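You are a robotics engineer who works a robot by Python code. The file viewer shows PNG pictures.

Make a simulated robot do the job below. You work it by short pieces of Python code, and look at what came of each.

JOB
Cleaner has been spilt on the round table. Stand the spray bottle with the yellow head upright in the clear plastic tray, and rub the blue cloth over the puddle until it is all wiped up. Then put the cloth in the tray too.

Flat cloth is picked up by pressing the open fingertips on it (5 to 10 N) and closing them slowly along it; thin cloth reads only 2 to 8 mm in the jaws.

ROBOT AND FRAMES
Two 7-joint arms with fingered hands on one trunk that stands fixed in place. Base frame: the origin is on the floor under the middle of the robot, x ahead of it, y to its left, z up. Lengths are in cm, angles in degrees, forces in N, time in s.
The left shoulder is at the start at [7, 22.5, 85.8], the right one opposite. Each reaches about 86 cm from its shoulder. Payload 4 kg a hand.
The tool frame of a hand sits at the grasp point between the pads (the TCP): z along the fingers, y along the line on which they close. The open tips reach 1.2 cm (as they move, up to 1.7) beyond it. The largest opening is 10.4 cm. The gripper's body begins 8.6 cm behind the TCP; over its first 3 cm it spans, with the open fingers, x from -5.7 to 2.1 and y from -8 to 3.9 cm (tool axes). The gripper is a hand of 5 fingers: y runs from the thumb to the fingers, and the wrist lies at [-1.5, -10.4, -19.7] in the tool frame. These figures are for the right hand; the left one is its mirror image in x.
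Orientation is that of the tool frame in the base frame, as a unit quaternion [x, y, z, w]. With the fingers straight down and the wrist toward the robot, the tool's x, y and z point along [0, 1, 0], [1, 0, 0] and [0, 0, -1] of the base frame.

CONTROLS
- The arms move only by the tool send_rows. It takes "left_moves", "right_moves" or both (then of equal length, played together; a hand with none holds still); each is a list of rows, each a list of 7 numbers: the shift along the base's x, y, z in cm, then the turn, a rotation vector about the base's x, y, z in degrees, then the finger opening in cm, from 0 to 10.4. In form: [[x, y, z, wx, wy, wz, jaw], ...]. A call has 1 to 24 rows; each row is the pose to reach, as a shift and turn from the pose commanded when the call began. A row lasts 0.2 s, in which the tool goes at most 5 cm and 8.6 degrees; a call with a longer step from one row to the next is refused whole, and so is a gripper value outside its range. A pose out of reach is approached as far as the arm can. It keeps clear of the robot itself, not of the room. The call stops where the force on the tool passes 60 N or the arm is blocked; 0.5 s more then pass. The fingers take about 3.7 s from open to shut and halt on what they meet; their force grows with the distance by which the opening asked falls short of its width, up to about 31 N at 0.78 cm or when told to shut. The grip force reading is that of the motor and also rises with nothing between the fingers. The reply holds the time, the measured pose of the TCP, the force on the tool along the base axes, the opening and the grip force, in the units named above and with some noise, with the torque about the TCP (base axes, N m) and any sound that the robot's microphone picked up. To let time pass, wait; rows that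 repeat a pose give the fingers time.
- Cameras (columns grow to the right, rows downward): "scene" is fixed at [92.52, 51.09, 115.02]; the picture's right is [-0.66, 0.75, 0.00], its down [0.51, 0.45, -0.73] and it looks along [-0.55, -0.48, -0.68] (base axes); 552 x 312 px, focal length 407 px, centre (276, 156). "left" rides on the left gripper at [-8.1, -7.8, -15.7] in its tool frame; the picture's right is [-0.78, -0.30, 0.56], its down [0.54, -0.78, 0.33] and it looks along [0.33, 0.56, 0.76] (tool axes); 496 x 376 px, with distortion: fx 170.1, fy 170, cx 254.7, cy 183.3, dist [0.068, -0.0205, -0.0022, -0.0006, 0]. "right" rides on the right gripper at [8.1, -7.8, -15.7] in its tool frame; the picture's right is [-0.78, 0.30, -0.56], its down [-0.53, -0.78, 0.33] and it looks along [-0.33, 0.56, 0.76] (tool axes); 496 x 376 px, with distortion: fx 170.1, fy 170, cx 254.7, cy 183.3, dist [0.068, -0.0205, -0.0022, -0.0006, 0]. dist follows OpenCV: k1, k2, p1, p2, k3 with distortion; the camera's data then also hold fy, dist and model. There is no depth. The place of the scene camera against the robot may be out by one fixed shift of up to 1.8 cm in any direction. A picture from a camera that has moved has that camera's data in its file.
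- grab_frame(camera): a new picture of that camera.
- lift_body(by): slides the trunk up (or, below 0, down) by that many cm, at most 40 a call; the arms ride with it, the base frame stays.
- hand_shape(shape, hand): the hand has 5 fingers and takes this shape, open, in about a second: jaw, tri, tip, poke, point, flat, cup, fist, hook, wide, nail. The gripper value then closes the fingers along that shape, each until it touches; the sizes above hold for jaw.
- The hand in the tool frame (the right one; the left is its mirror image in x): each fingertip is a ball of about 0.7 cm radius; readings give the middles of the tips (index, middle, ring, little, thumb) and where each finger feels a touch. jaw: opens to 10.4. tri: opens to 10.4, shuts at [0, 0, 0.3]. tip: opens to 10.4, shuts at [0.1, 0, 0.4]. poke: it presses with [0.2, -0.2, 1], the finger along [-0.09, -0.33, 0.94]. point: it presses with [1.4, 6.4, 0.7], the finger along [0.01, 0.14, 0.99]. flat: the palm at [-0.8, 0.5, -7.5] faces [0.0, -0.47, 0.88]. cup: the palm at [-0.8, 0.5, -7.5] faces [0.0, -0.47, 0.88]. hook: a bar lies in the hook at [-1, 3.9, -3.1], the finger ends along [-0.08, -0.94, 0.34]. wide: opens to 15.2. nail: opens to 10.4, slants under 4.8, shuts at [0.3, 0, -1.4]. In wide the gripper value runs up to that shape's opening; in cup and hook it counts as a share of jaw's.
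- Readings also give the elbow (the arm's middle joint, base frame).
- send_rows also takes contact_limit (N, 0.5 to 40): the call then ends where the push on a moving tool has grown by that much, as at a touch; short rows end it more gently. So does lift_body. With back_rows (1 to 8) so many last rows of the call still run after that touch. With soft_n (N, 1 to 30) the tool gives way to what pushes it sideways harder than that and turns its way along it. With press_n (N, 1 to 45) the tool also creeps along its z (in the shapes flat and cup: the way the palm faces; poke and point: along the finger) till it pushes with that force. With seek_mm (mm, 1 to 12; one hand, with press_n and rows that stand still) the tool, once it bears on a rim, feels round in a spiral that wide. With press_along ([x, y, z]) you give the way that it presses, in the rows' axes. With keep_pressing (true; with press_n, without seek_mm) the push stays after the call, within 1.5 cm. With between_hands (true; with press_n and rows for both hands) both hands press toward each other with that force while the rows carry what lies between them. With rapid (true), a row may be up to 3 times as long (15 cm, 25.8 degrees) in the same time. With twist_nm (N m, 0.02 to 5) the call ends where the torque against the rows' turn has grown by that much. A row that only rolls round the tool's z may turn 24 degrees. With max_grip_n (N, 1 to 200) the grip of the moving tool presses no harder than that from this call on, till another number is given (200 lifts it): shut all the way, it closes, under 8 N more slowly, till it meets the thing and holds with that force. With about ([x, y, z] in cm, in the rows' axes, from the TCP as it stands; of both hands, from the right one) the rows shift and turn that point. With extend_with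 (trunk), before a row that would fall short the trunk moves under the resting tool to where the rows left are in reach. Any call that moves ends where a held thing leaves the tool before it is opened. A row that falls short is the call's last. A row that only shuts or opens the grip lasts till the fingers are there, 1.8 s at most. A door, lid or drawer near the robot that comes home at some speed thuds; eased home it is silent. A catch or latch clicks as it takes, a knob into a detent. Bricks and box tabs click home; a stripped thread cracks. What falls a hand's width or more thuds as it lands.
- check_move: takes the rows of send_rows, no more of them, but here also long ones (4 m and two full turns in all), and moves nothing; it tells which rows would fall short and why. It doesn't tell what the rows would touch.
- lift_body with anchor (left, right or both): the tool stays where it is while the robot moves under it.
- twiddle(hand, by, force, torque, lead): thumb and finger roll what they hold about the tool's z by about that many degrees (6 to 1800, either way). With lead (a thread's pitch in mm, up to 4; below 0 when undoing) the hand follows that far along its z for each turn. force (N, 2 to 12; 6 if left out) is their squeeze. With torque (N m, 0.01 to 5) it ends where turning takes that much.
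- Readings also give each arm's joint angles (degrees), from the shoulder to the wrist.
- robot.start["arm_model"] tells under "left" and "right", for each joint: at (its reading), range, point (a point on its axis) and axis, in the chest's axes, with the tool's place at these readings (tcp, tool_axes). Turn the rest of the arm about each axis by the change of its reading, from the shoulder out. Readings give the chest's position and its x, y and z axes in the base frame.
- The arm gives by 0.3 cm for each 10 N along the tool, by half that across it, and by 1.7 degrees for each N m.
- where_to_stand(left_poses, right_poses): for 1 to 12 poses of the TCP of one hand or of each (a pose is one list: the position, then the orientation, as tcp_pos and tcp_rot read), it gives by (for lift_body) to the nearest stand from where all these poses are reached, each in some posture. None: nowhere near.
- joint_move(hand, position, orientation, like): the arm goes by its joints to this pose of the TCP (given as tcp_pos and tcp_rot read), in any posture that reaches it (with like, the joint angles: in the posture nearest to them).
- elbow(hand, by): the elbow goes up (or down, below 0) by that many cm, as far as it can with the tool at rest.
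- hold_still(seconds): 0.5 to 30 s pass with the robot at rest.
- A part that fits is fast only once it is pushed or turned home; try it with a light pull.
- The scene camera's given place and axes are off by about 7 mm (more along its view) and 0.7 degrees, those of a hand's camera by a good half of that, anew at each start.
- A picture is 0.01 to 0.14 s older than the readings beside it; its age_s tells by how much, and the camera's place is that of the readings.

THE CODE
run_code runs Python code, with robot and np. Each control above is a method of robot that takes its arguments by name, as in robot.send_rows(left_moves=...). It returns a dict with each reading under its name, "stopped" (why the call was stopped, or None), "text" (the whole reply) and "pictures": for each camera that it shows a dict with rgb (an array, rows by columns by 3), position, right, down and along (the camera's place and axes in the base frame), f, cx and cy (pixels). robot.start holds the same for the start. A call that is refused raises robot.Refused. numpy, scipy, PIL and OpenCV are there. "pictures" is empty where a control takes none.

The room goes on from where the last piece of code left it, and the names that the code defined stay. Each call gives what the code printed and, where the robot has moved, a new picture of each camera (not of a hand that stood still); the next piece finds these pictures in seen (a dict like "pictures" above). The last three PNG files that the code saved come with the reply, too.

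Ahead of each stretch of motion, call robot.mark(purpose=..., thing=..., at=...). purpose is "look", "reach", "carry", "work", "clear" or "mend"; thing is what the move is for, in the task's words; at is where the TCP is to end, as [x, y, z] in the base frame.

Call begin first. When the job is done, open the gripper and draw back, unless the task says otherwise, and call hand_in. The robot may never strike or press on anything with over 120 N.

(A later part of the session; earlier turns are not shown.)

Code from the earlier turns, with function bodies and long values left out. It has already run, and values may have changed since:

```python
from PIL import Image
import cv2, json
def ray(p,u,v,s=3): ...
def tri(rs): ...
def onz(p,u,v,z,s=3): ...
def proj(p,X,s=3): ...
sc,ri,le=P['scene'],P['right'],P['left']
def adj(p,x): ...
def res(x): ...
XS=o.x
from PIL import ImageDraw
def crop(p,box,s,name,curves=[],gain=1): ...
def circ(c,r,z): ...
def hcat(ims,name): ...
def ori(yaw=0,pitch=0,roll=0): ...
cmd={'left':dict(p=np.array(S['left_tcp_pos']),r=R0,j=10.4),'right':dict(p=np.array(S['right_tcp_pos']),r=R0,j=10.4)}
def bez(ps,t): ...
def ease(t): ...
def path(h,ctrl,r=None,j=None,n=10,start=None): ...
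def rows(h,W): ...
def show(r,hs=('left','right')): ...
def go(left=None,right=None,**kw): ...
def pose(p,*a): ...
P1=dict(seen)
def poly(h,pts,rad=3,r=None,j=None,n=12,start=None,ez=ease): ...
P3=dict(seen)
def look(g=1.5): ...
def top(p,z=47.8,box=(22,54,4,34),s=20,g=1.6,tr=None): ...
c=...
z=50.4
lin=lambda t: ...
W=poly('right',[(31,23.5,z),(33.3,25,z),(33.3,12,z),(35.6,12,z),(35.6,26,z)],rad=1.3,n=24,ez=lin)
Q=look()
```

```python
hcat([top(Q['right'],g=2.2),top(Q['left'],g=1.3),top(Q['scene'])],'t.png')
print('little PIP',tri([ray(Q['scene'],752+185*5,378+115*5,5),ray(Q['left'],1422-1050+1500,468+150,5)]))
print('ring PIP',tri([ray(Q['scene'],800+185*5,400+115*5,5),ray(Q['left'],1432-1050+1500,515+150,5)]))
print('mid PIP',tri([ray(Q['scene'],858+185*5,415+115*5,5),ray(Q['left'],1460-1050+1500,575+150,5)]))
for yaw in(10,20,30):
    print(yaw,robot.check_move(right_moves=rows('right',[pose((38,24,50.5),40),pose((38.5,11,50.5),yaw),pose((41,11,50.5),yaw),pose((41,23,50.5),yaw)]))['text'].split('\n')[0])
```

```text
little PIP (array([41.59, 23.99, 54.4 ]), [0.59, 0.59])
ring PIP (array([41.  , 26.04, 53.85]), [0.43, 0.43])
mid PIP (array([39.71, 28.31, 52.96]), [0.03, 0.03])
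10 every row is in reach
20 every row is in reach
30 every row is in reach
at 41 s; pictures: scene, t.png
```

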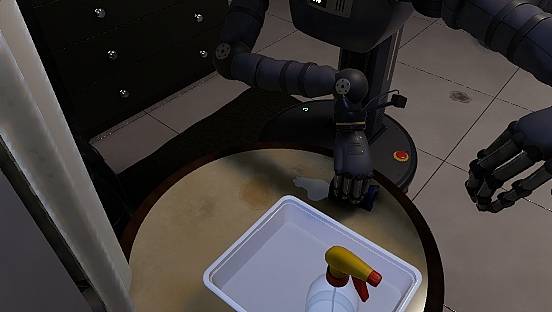

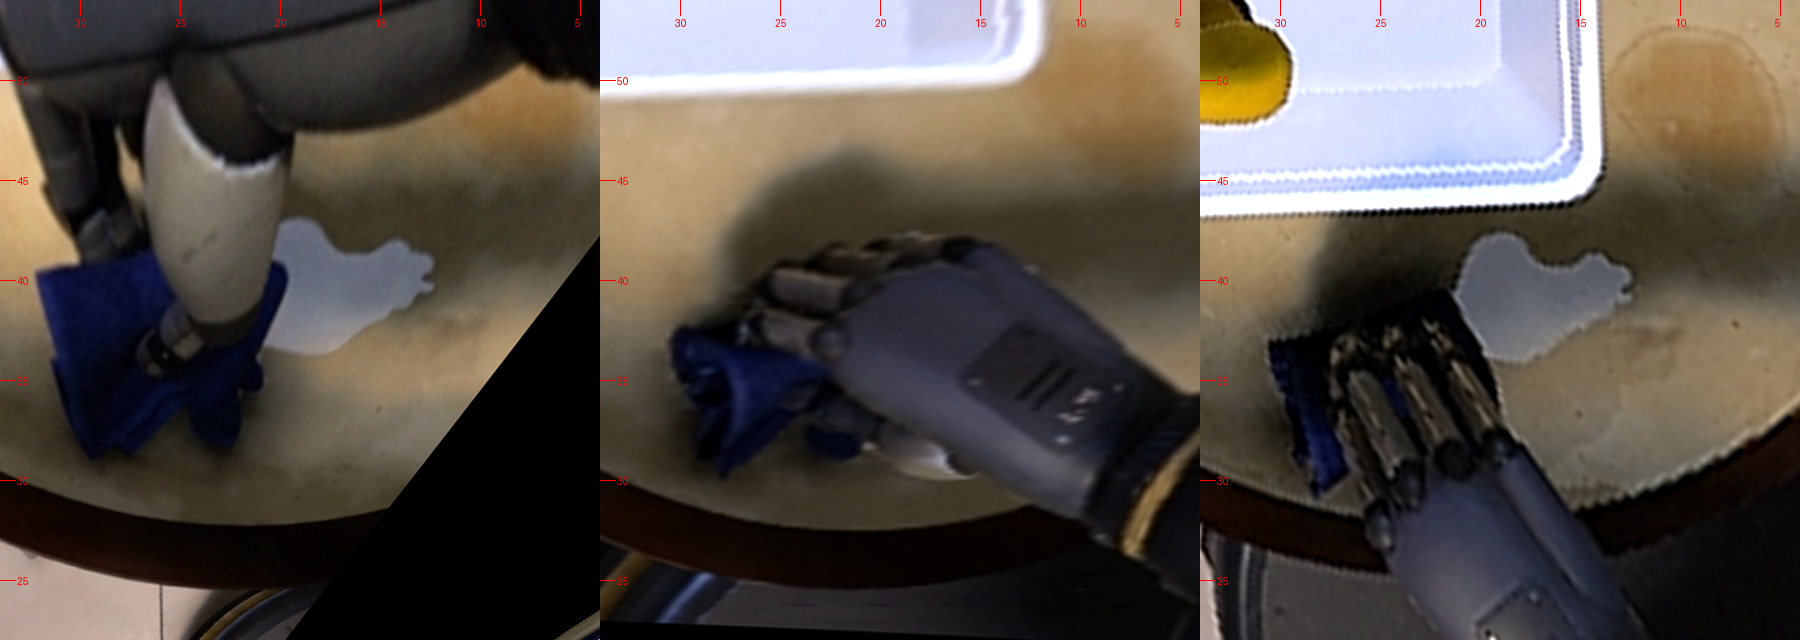

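```python
z=cmd['right']['p'][2]=50.45
W=poly('right',[(37.7,24.5,z),(37.7,11,z),(39.8,11,z),(39.8,23,z),(41.8,23,z),(41.8,9.5,z)],rad=1.1,n=24,ez=lin)
for i,w in enumerate(W): w['r']=ori(45*(1-min(1,(i+1)/16)))
c=robot.check_move(right_moves=rows('right',W))['text'];print(c)
if c.startswith('every'):
    robot.mark(purpose='work',thing='puddle',at=[41.8,9.5,z])
    r=go(right=W,press_n=6)
    Q=look()
    hcat([top(Q['right'],g=2.2),top(Q['left'],g=1.3),top(Q['scene'])],'t.png')
```

```text
right hand would fall short: row 16 (row 16: the arm would meet the robot's body; short by 1.6 cm and 3.0 degrees; another posture of the arm reaches the last pose; with extend_with the robot looks for a place from which the rows are in reach)
right fingertips at the last pose, as now bent (base frame): [[43.7, 9.4, 50.0], [43.1, 8.3, 50.0], [42.6, 6.6, 50.4], [42.8, 5.1, 51.6], [41.0, 10.1, 50.4]]
at 41 s; pictures: scene
```

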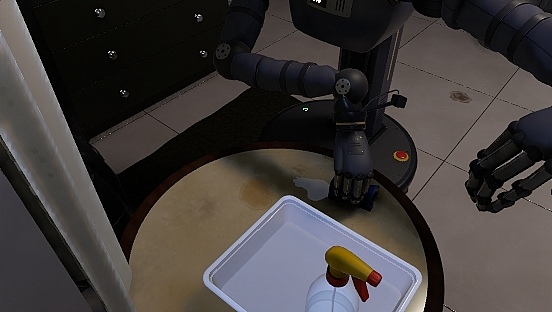

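```python
W=poly('right',[(37.7,24.5,z),(37.7,11,z),(39.8,11,z),(39.8,22.6,z),(41.7,22.6,z),(41.7,9.5,z)],rad=1.1,n=24,ez=lin)
for i,w in enumerate(W): w['r']=ori(45-31*min(1,(i+1)/17))
c=robot.check_move(right_moves=rows('right',W))['text'];print(c)
if c.startswith('every'):
    robot.mark(purpose='work',thing='puddle',at=[41.7,9.5,z])
    r=go(right=W,press_n=6)
    Q=look()
    hcat([top(Q['right'],g=2.2),top(Q['left'],g=1.3),top(Q['scene'])],'t.png')
```

```text
every row is in reach
right fingertips at the last pose, as now bent (base frame): [[43.6, 9.9, 50.0], [43.3, 8.7, 50.0], [43.2, 6.9, 50.4], [43.7, 5.5, 51.6], [40.8, 10.0, 50.4]]
t 46.0 stopped None
right_tcp_pos: [41.55, 9.67, 50.59]
right_tcp_rot: [0.613, 0.79, 0.002, 0.0]
right_ft_force: [-0.3, 2.6, 5.6]
right_wrist_torque: [0.02, -0.01, 0.13]
right_gripper_width: 1.27
right_grasp_force: 30.9
right_shape: jaw
right_fingertips: [[0.01, 1.96, 0.46], [-1.14, 1.61, 0.44], [-2.68, 1.01, 0.03], [-4.36, 0.94, -1.18], [0.44, -0.81, 0.1]]
right_joint angles: [43.6, 6.6, -76.9, 108.8, 10.5, -95.2, 67.7]
right_elbow: [30.15, -24.3, 62.46]
right joints allow a turn about the tool's z of: [30.0, -230.0]
trunk travel left (down, up): [-35.2, 58.8]
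chest position: [0.06, -0.02, 85.73]
at 46 s; pictures: scene, right, v.png, vr.png, t.png
```

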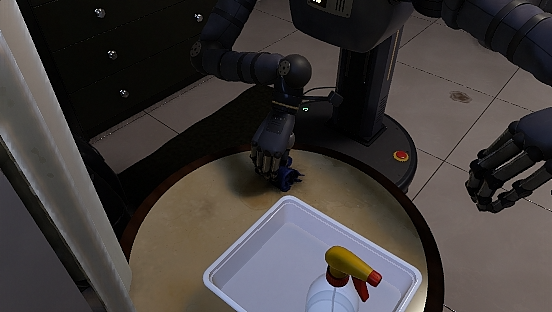

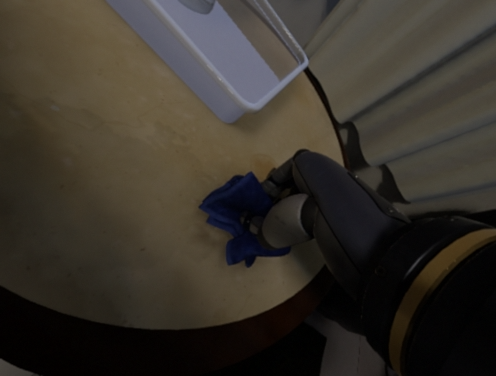

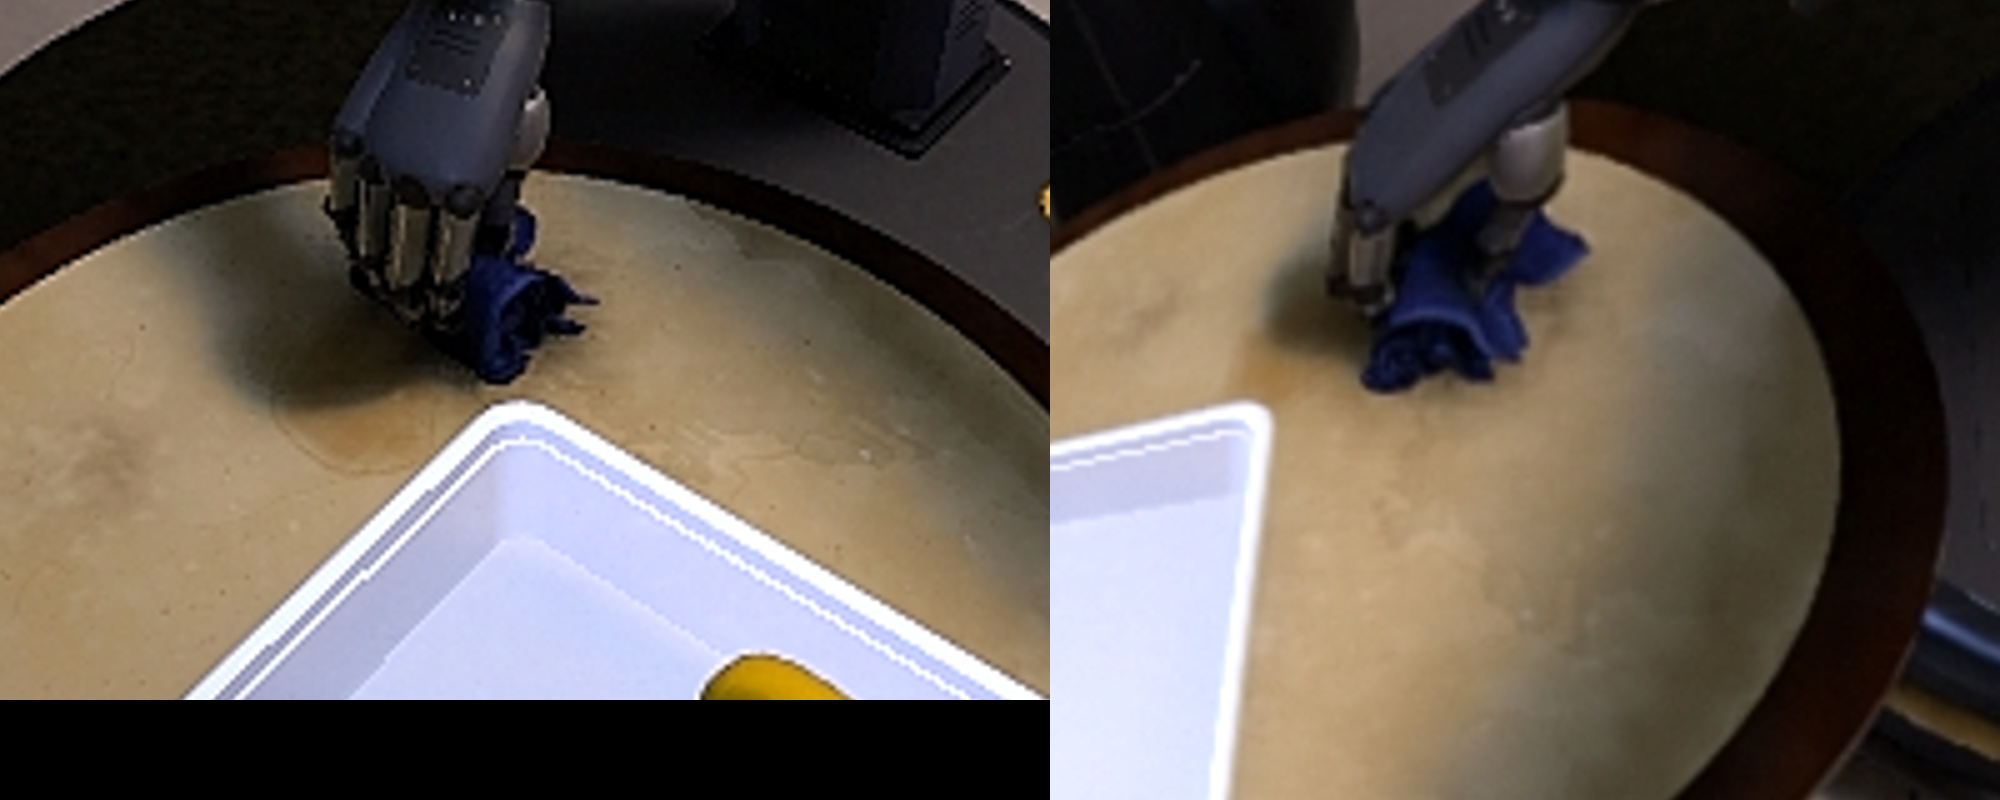

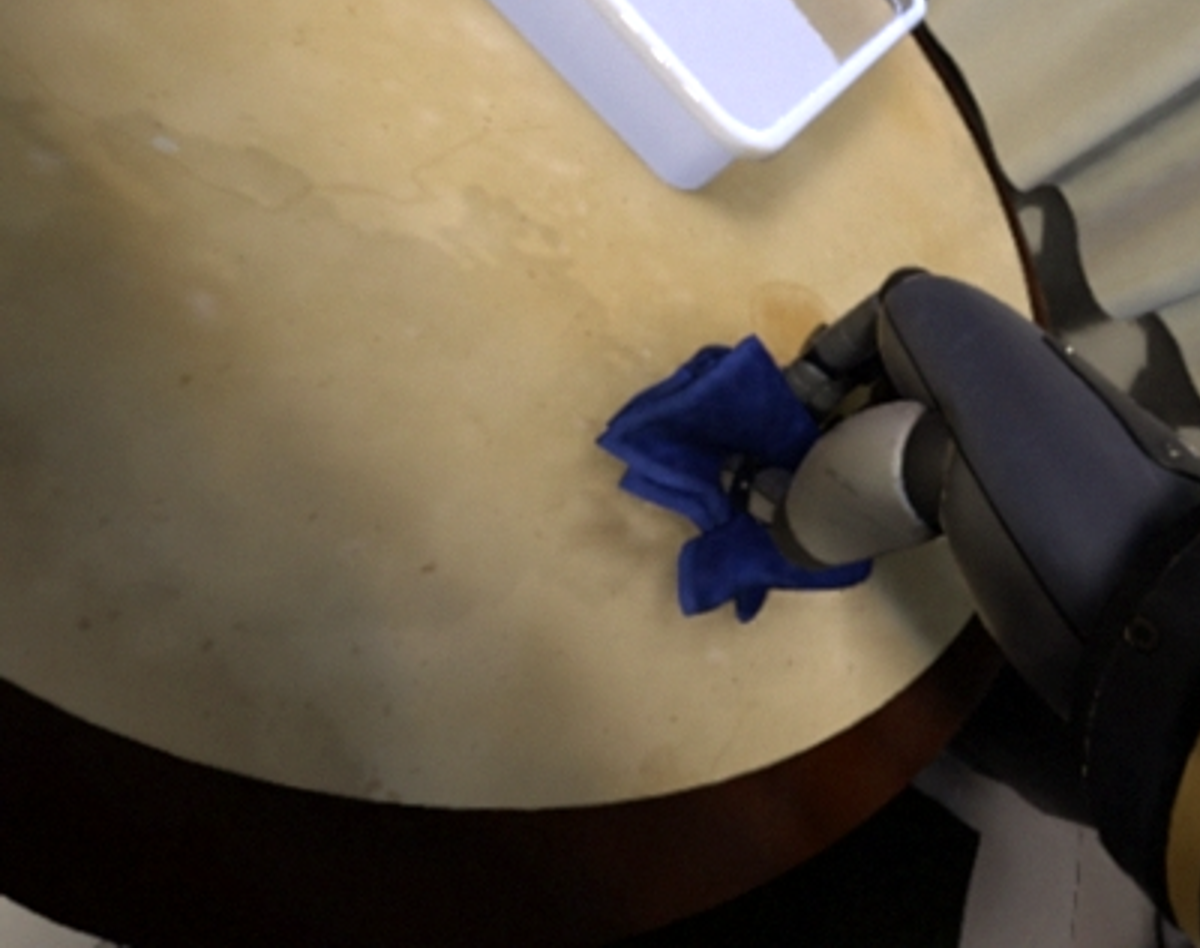

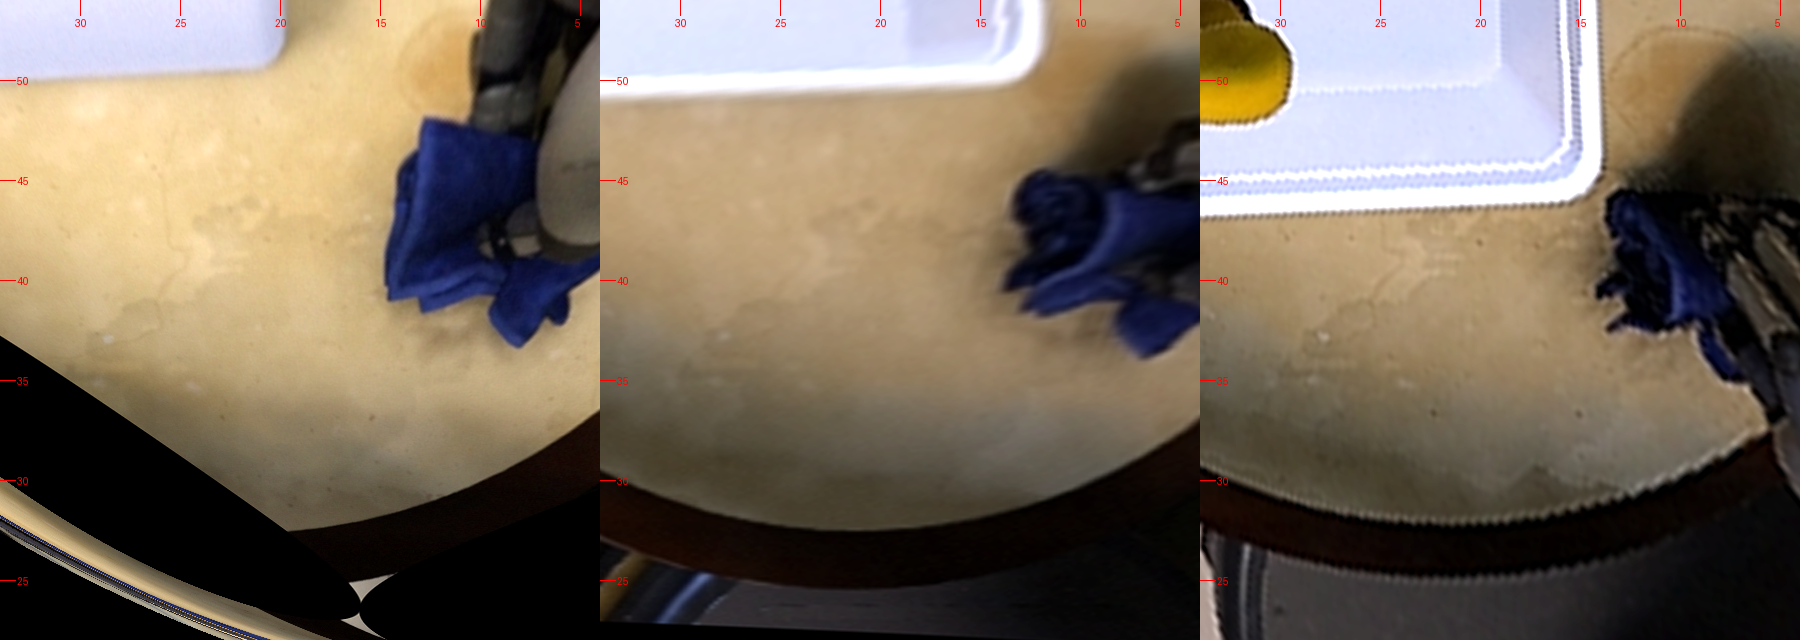

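```python
def avg(cam,n=4):
    ps=[robot.grab_frame(camera=cam)['pictures'][cam] for _ in range(n)]
    return dict(ps[0],rgb=np.mean([p['rgb'] for p in ps],0).astype('uint8'))
def ratio(a,b):
    A=np.array(top(a,g=1),float)+3;B=np.array(top(b,g=1),float)+3; q=A/B; q/=np.median(q,axis=(0,1))
    return Image.fromarray(np.clip(128+(q-1)*500,0,255).astype('uint8'))
hcat([ratio(Q['left'],P3['left']),ratio(Q['scene'],adj(P3['scene'],XS))],'d.png')
crop(Q['right'],(0,70,260,340),5,'vr.png',gain=2.0)
for tgt,yaw,pit in[((58,27,51.2),30,-20),((58,27,51.2),30,-30),((57.5,26.5,51.2),35,-25),((57,26.5,51.2),40,-20),((58,27,51.2),40,-35)]:
    print(tgt,yaw,pit,robot.check_move(right_moves=rows('right',[pose((42,11,60),20,-5),pose((tgt[0],tgt[1],60),yaw,pit),pose(tgt,yaw,pit)]))['text'].split('\n')[0])
print(ori(30,-20).apply([0,0,1]))
```

```text
(58, 27, 51.2) 30 -20 every row is in reach
(58, 27, 51.2) 30 -30 every row is in reach
(57.5, 26.5, 51.2) 35 -25 every row is in reach
(57, 26.5, 51.2) 40 -20 every row is in reach
(58, 27, 51.2) 40 -35 every row is in reach
[ 0.29619813  0.17101007 -0.93969262]
at 46 s; pictures: scene, d.png, vr.png
```

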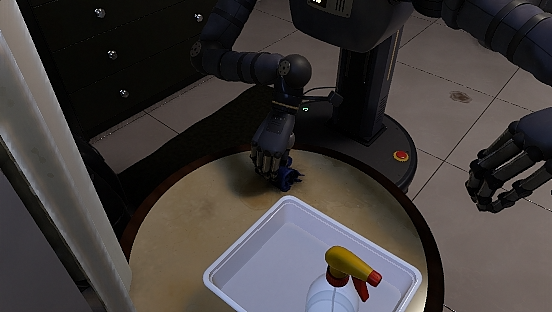

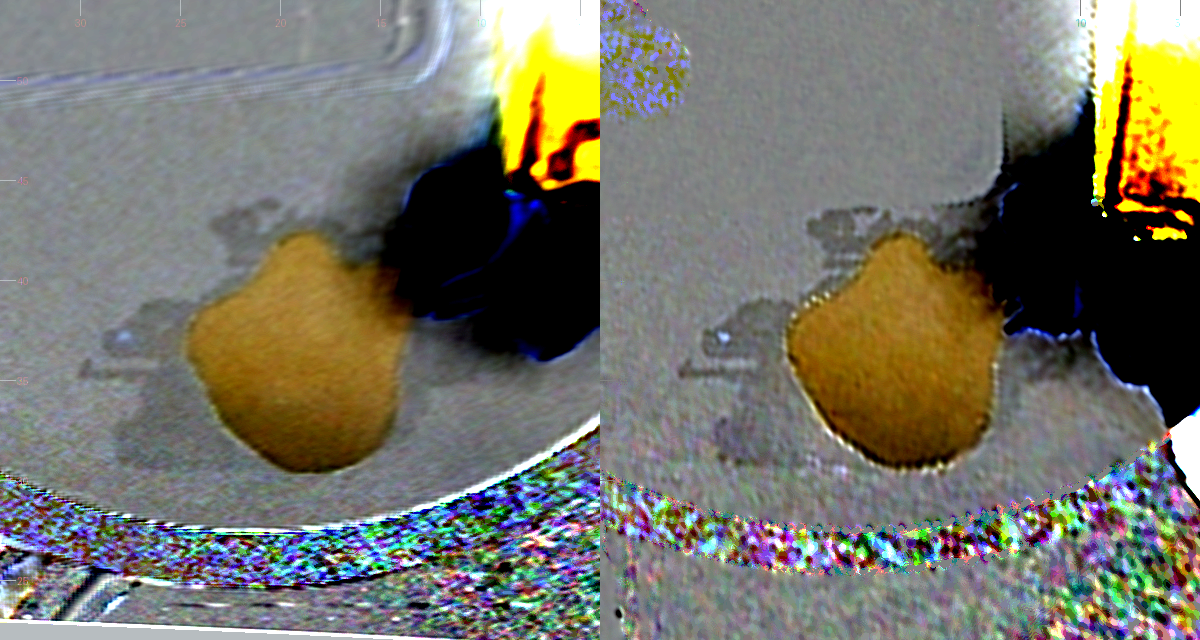

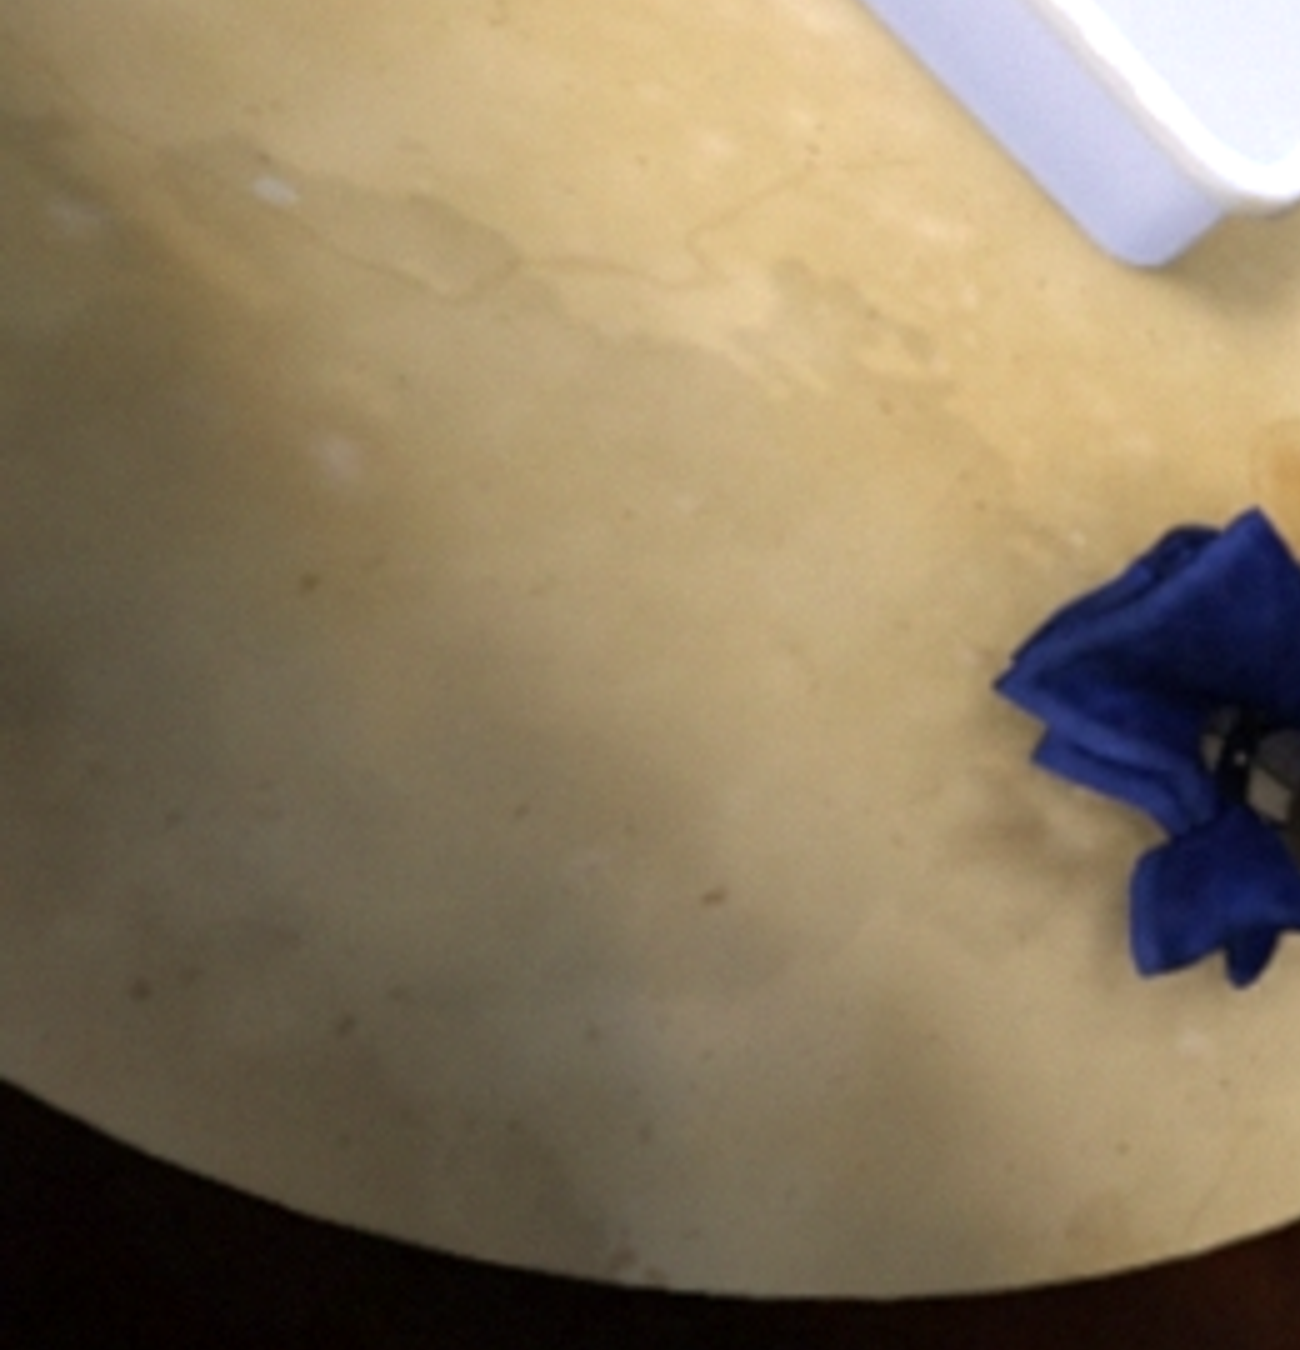

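```python
z=cmd['right']['p'][2]=50.45
W=path('right',[(38,13,z),(37,22,z),(37.6,29.8,z)],ori(42),n=16)
c=robot.check_move(right_moves=rows('right',W))['text'];print(c)
if c.startswith('every'):
    robot.mark(purpose='work',thing='puddle',at=[37.6,29.8,z])
    r=go(right=W,press_n=6)
    Q=look()
    hcat([top(Q['right'],g=2.2),top(Q['scene']),ratio(Q['scene'],adj(P3['scene'],XS))],'t.png')
```

```text
right hand would fall short: row 16 (row 16: the arm would meet the robot's body; short by 0.6 cm and 1.0 degrees; the last pose is in reach with the trunk moved by -5.0 cm; with extend_with the robot looks for a place from which the rows are in reach)
right fingertips at the last pose, as now bent (base frame): [[39.2, 30.9, 49.8], [39.6, 29.8, 49.9], [40.2, 28.2, 50.2], [41.3, 27.1, 51.5], [36.8, 29.3, 50.2]]
at 46 s; pictures: scene
```

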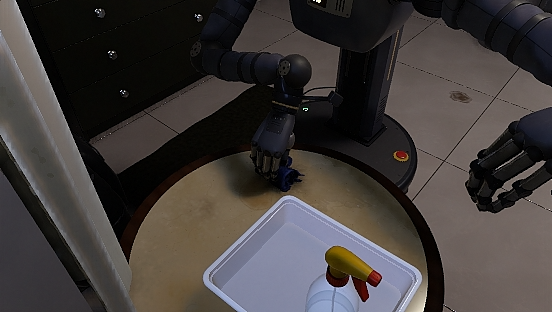

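```python
for yaw in(52,58,65):
    W=path('right',[(38,13,z),(37,22,z),(37.6,29.6,z)],ori(yaw),n=16)
    c=robot.check_move(right_moves=rows('right',W))['text'];print(yaw,c)
    if c.startswith('every'):
        robot.mark(purpose='work',thing='puddle',at=[37.6,29.6,z])
        r=go(right=W,press_n=6)
        Q=look()
        hcat([top(Q['right'],g=2.2),top(Q['scene']),ratio(Q['scene'],adj(P3['scene'],XS))],'t.png')
        break
```

```text
52 every row is in reach
right fingertips at the last pose, as now bent (base frame): [[38.9, 31.0, 49.8], [39.5, 30.0, 49.9], [40.4, 28.5, 50.2], [41.7, 27.5, 51.5], [36.9, 29.0, 50.2]]
t 49.6 stopped None
right_tcp_pos: [37.64, 29.29, 50.53]
right_tcp_rot: [0.327, 0.945, -0.001, -0.002]
right_ft_force: [0.1, -3.3, 6.2]
right_wrist_torque: [-0.02, -0.06, -0.04]
right_gripper_width: 1.18
right_grasp_force: 30.7
right_shape: jaw
right_fingertips: [[-0.07, 1.89, 0.39], [-1.06, 1.38, 0.45], [-2.71, 0.86, 0.06], [-4.36, 0.94, -1.18], [0.88, -0.7, 0.06]]
right_joint angles: [52.9, -17.5, -84.4, 78.7, 27.5, -69.7, 42.5]
right_elbow: [32.0, -10.58, 67.24]
right joints allow a turn about the tool's z of: [0.0, -50.0]
trunk travel left (down, up): [-35.2, 58.8]
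chest position: [0.08, -0.05, 85.67]
at 50 s; pictures: scene, right, v.png, vr.png, t.png
```

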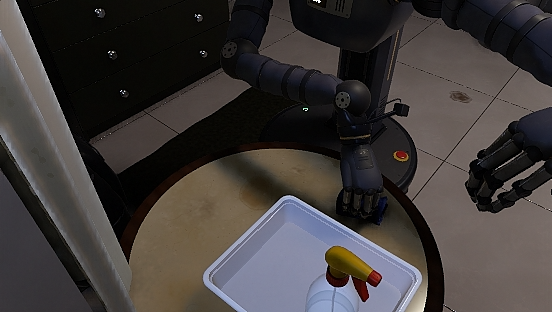

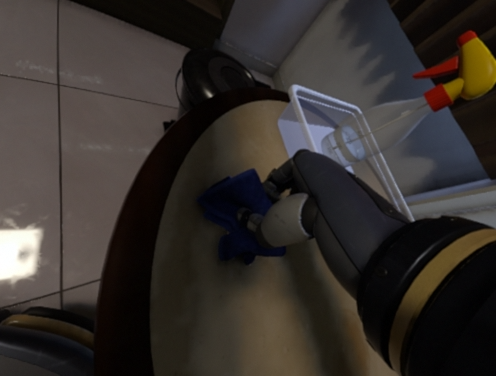

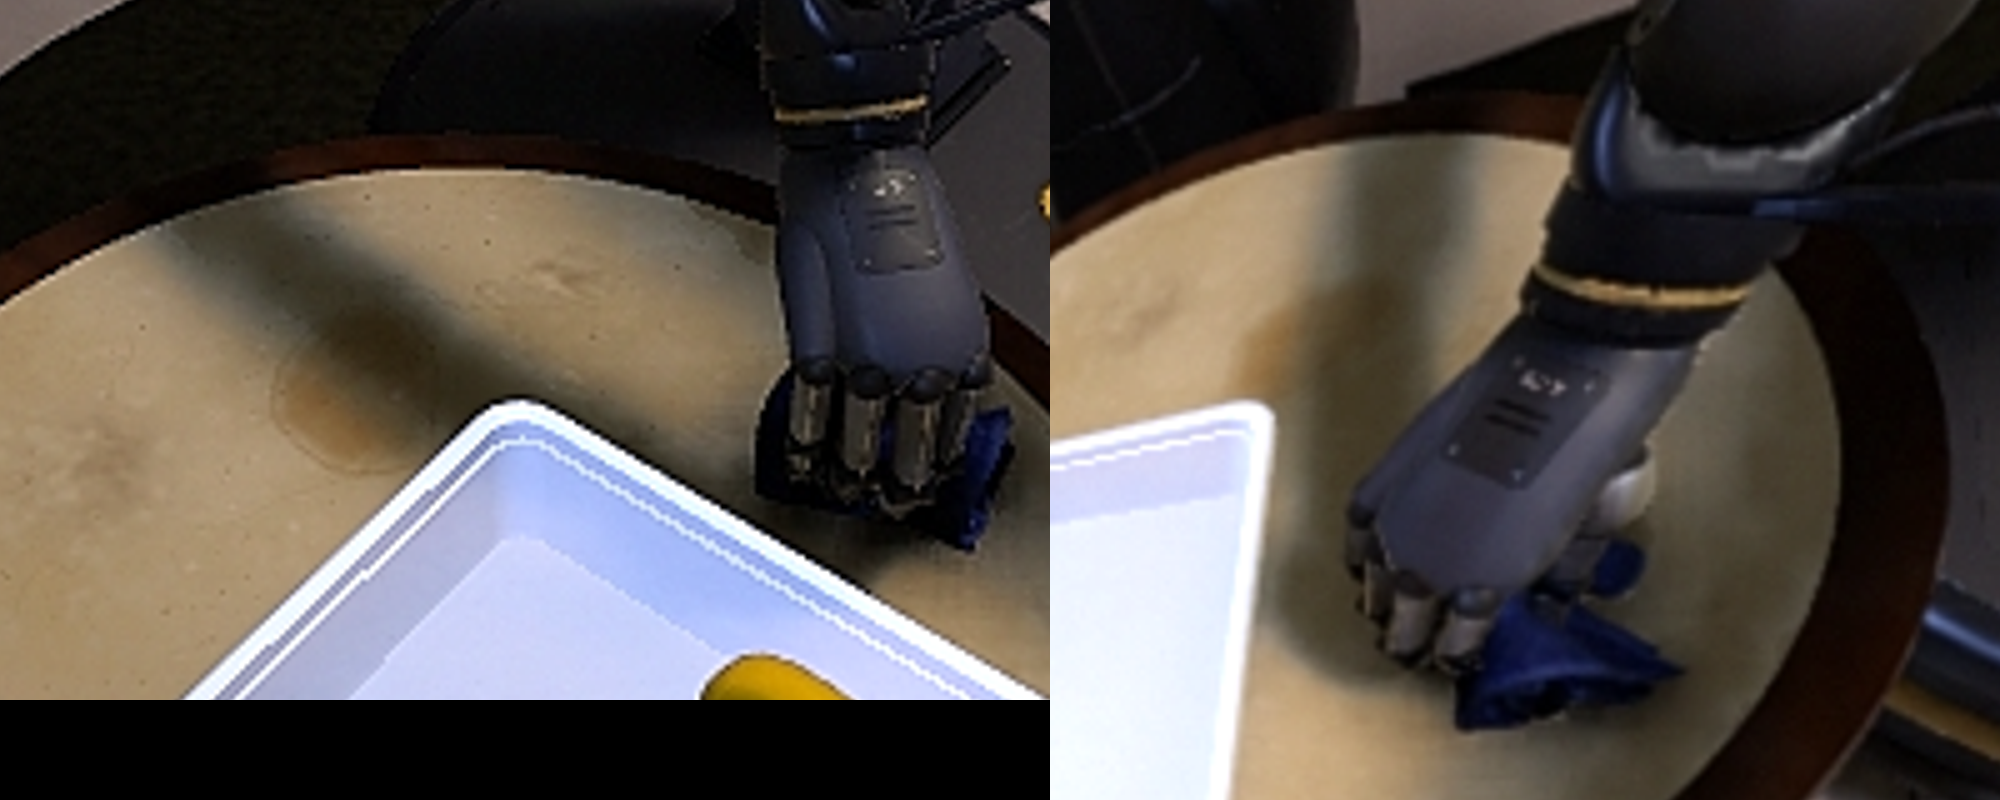

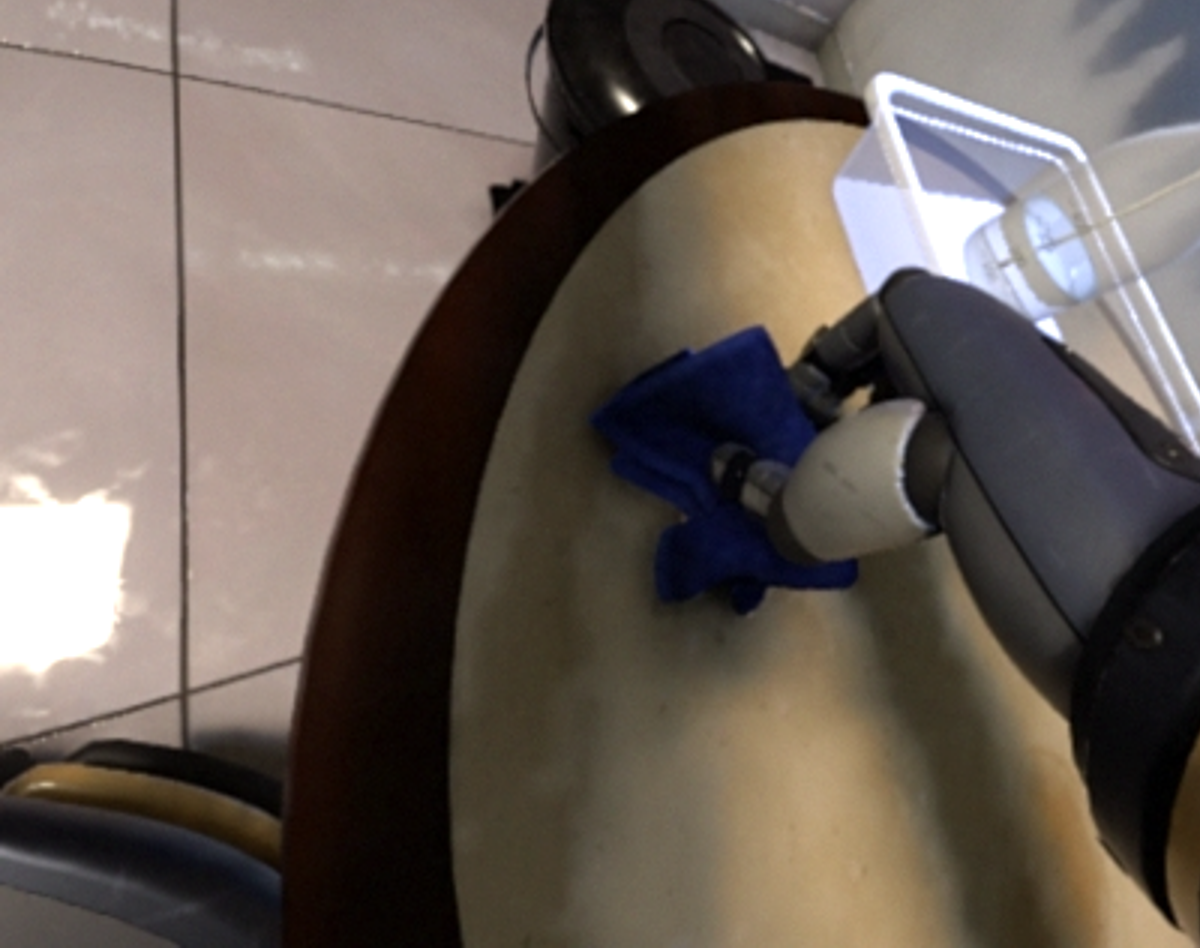

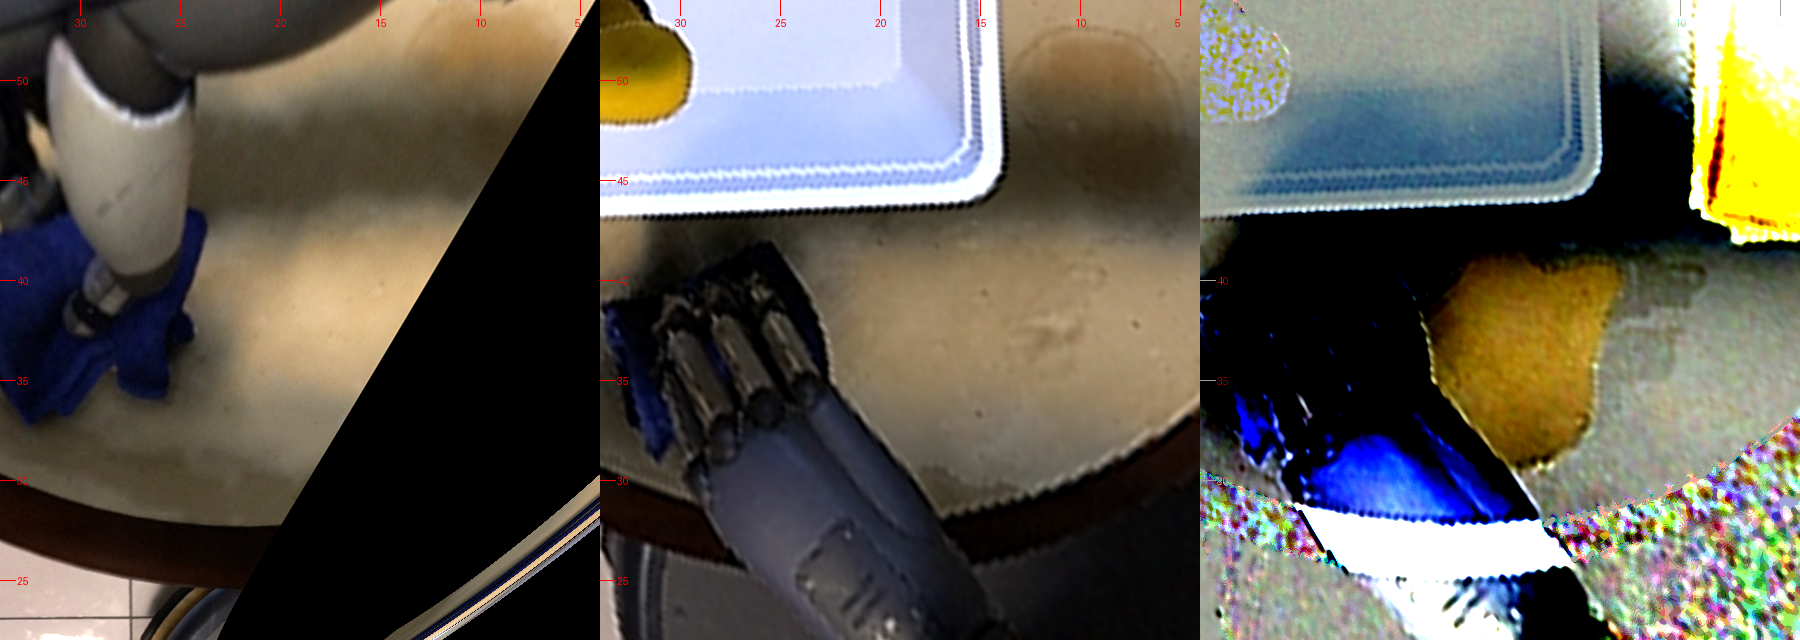

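```python
W=poly('right',[(38,28,62.5),(58,26.8,62.5)],rad=5,r=ori(30,-20),n=15)
c=robot.check_move(right_moves=rows('right',W+[pose((58,26.8,51),30,-20)]))['text'];print(c)
if c.startswith('every'):
    robot.mark(purpose='carry',thing='blue cloth',at=[58,26.8,51.5])
    r=go(right=W)
    Q=look()
    hcat([top(Q['left'],box=(22,54,6,38),g=1.4),top(Q['scene'],box=(22,54,6,38))],'t.png')
```

```text
every row is in reach
right fingertips at the last pose, as now bent (base frame): [[59.7, 27.8, 51.1], [59.9, 26.7, 50.9], [60.0, 24.9, 51.1], [60.7, 23.4, 52.3], [57.1, 27.4, 50.5]]
t 53.0 stopped None
right_tcp_pos: [58.06, 27.0, 62.1]
right_tcp_rot: [0.491, 0.853, 0.15, 0.088]
right_ft_force: [-0.5, -0.2, -1.2]
right_wrist_torque: [-0.07, 0.12, 0.01]
right_gripper_width: 0.93
right_grasp_force: 31.3
right_shape: jaw
right_fingertips: [[1.0, 2.12, 0.57], [-1.12, 1.25, 0.37], [-2.64, 0.72, 0.05], [-4.23, 0.79, -1.24], [1.25, -0.61, 0.03]]
right_joint angles: [73.5, -13.4, -85.0, 67.8, 23.0, -58.8, 63.6]
right_elbow: [37.61, -13.01, 76.87]
right joints allow a turn about the tool's z of: [20.0, -40.0]
trunk travel left (down, up): [-35.2, 58.8]
chest position: [-0.06, -0.01, 85.64]
at 53 s; pictures: scene, right, v.png, vr.png, t.png
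```

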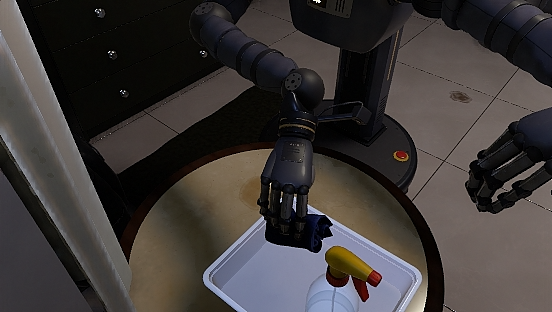

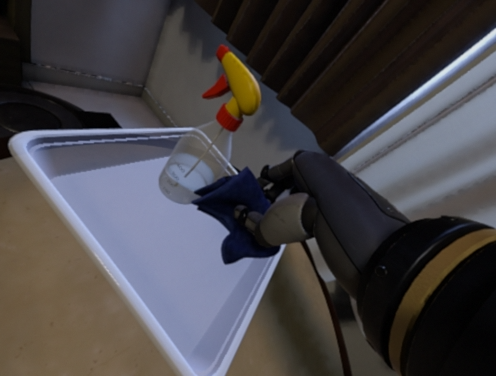

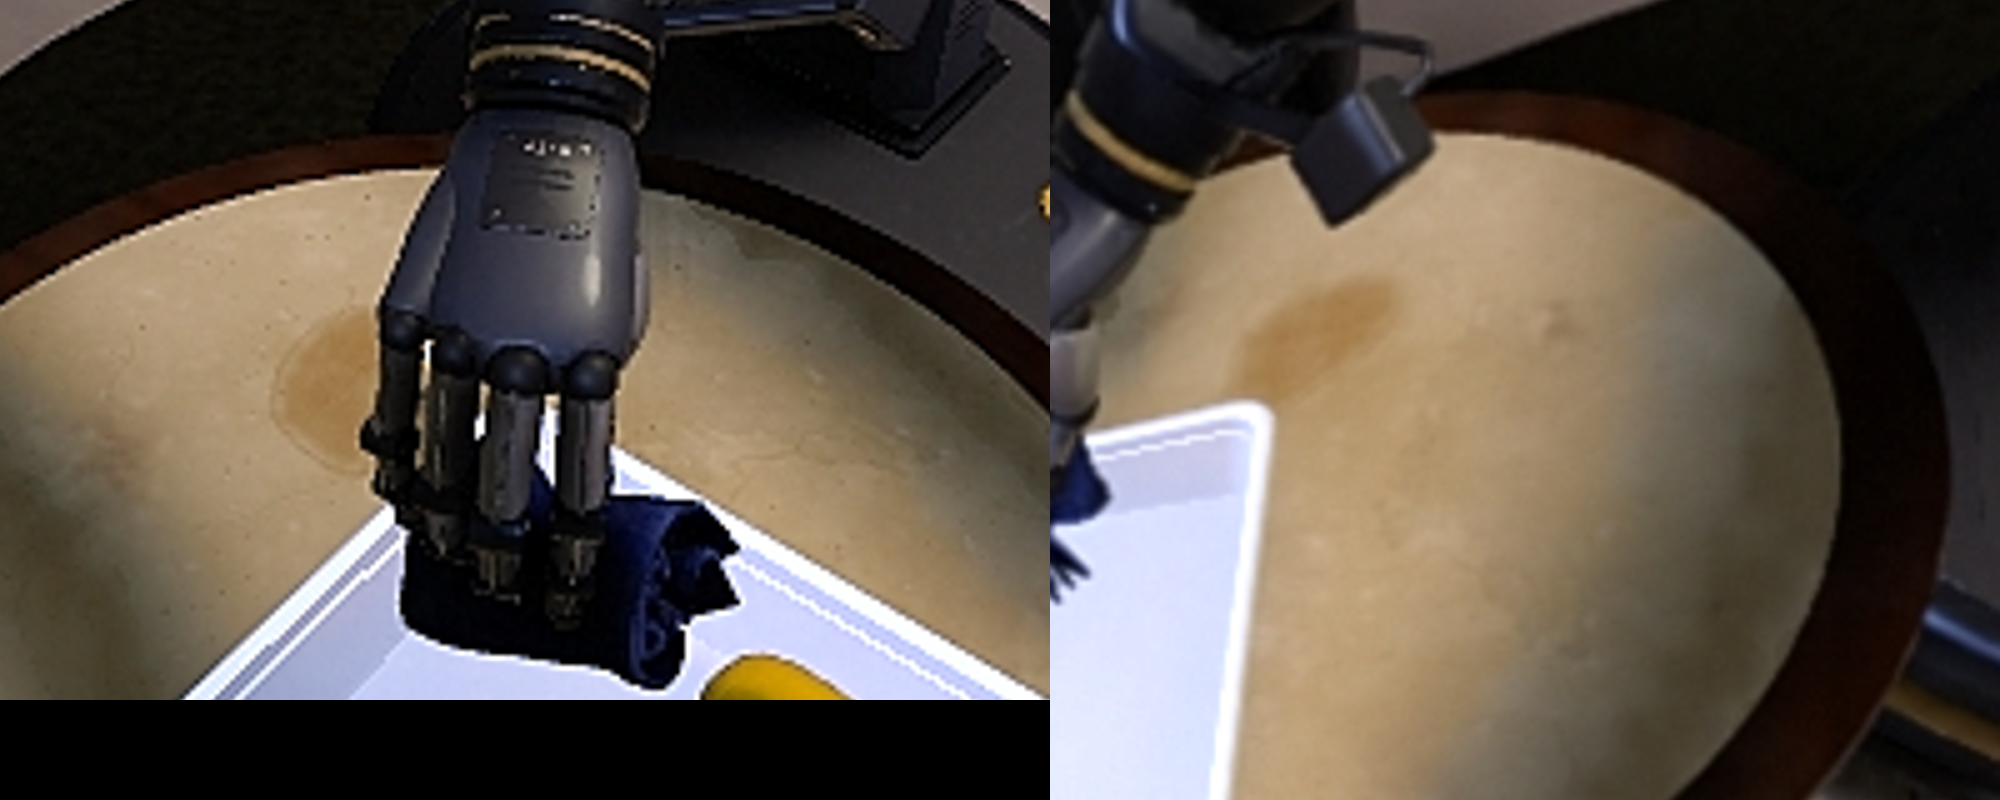

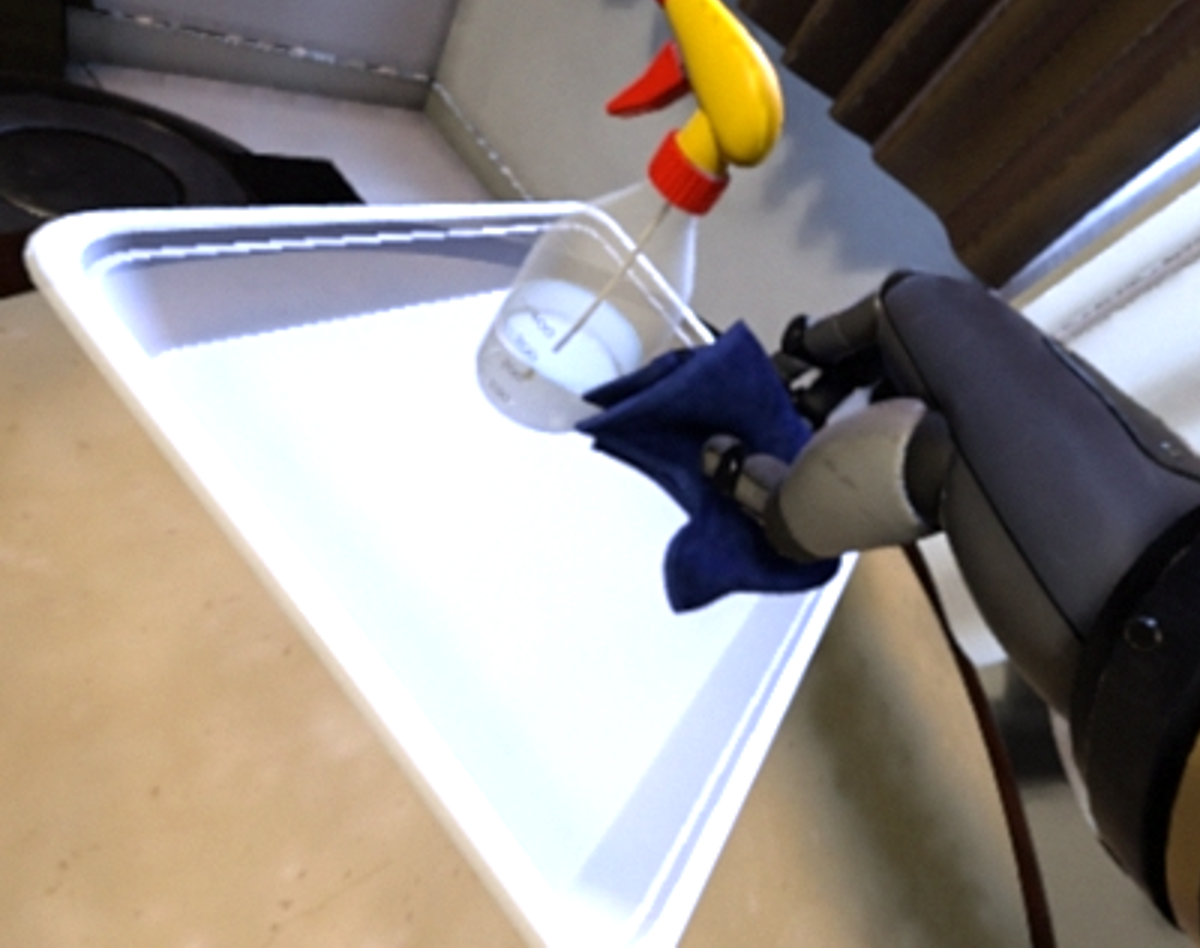

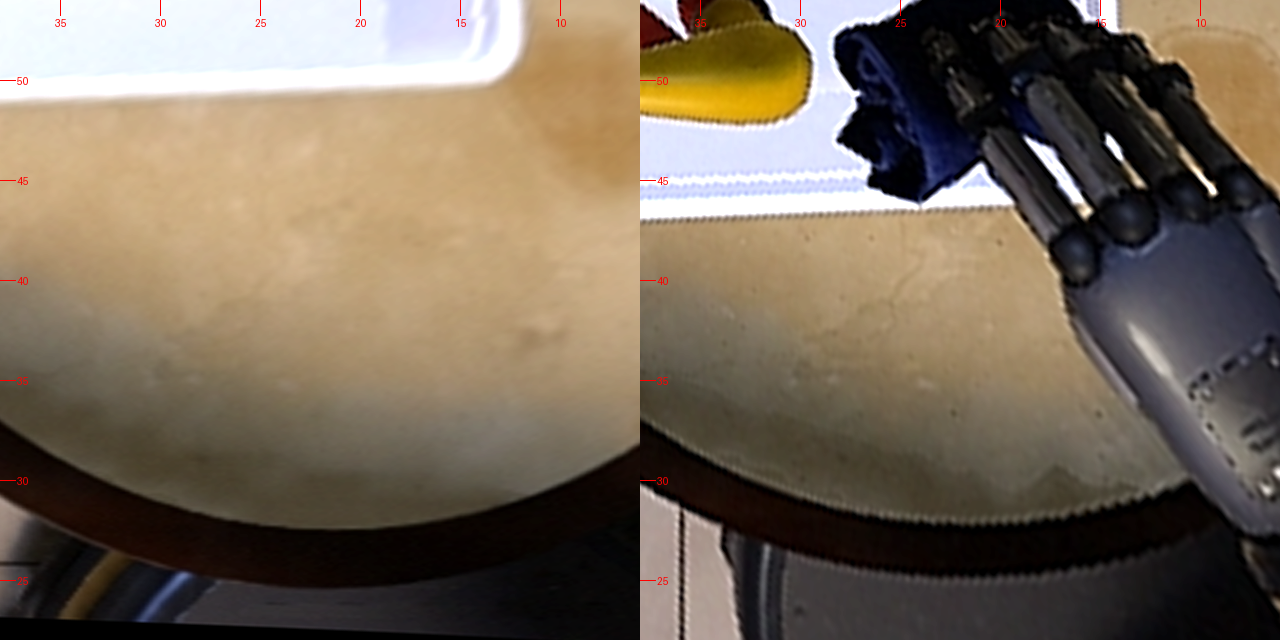

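```python
cmd['right']['p']=np.array(r['right_tcp_pos'])
W=path('right',[(59,27,57),(59,27,52.3)],n=8)
c=robot.check_move(right_moves=rows('right',W))['text'];print(c)
if c.startswith('every'):
    robot.mark(purpose='carry',thing='blue cloth',at=[59,27,52.3])
    r=go(right=W)
```

```text
every row is in reach
right fingertips at the last pose, as now bent (base frame): [[60.4, 28.8, 52.7], [60.7, 26.6, 52.6], [60.9, 24.9, 52.6], [61.4, 23.3, 53.9], [57.8, 27.7, 52.3]]
t 55.1 stopped None
right_tcp_pos: [59.03, 26.94, 52.51]
right_tcp_rot: [0.491, 0.853, 0.15, 0.088]
right_ft_force: [0.0, 1.1, 0.6]
right_wrist_torque: [-0.03, 0.12, 0.0]
right_gripper_width: 0.93
right_grasp_force: 31.4
right_shape: jaw
right_fingertips: [[1.0, 2.12, 0.57], [-1.12, 1.25, 0.37], [-2.64, 0.72, 0.05], [-4.23, 0.79, -1.24], [1.25, -0.61, 0.03]]
right_joint angles: [64.5, -16.0, -89.9, 56.2, 14.1, -47.8, 67.5]
right_elbow: [35.09, -11.25, 72.01]
right joints allow a turn about the tool's z of: [10.0, -30.0]
trunk travel left (down, up): [-35.2, 58.8]
chest position: [0.17, 0.13, 85.72]
at 55 s; pictures: scene, right
```

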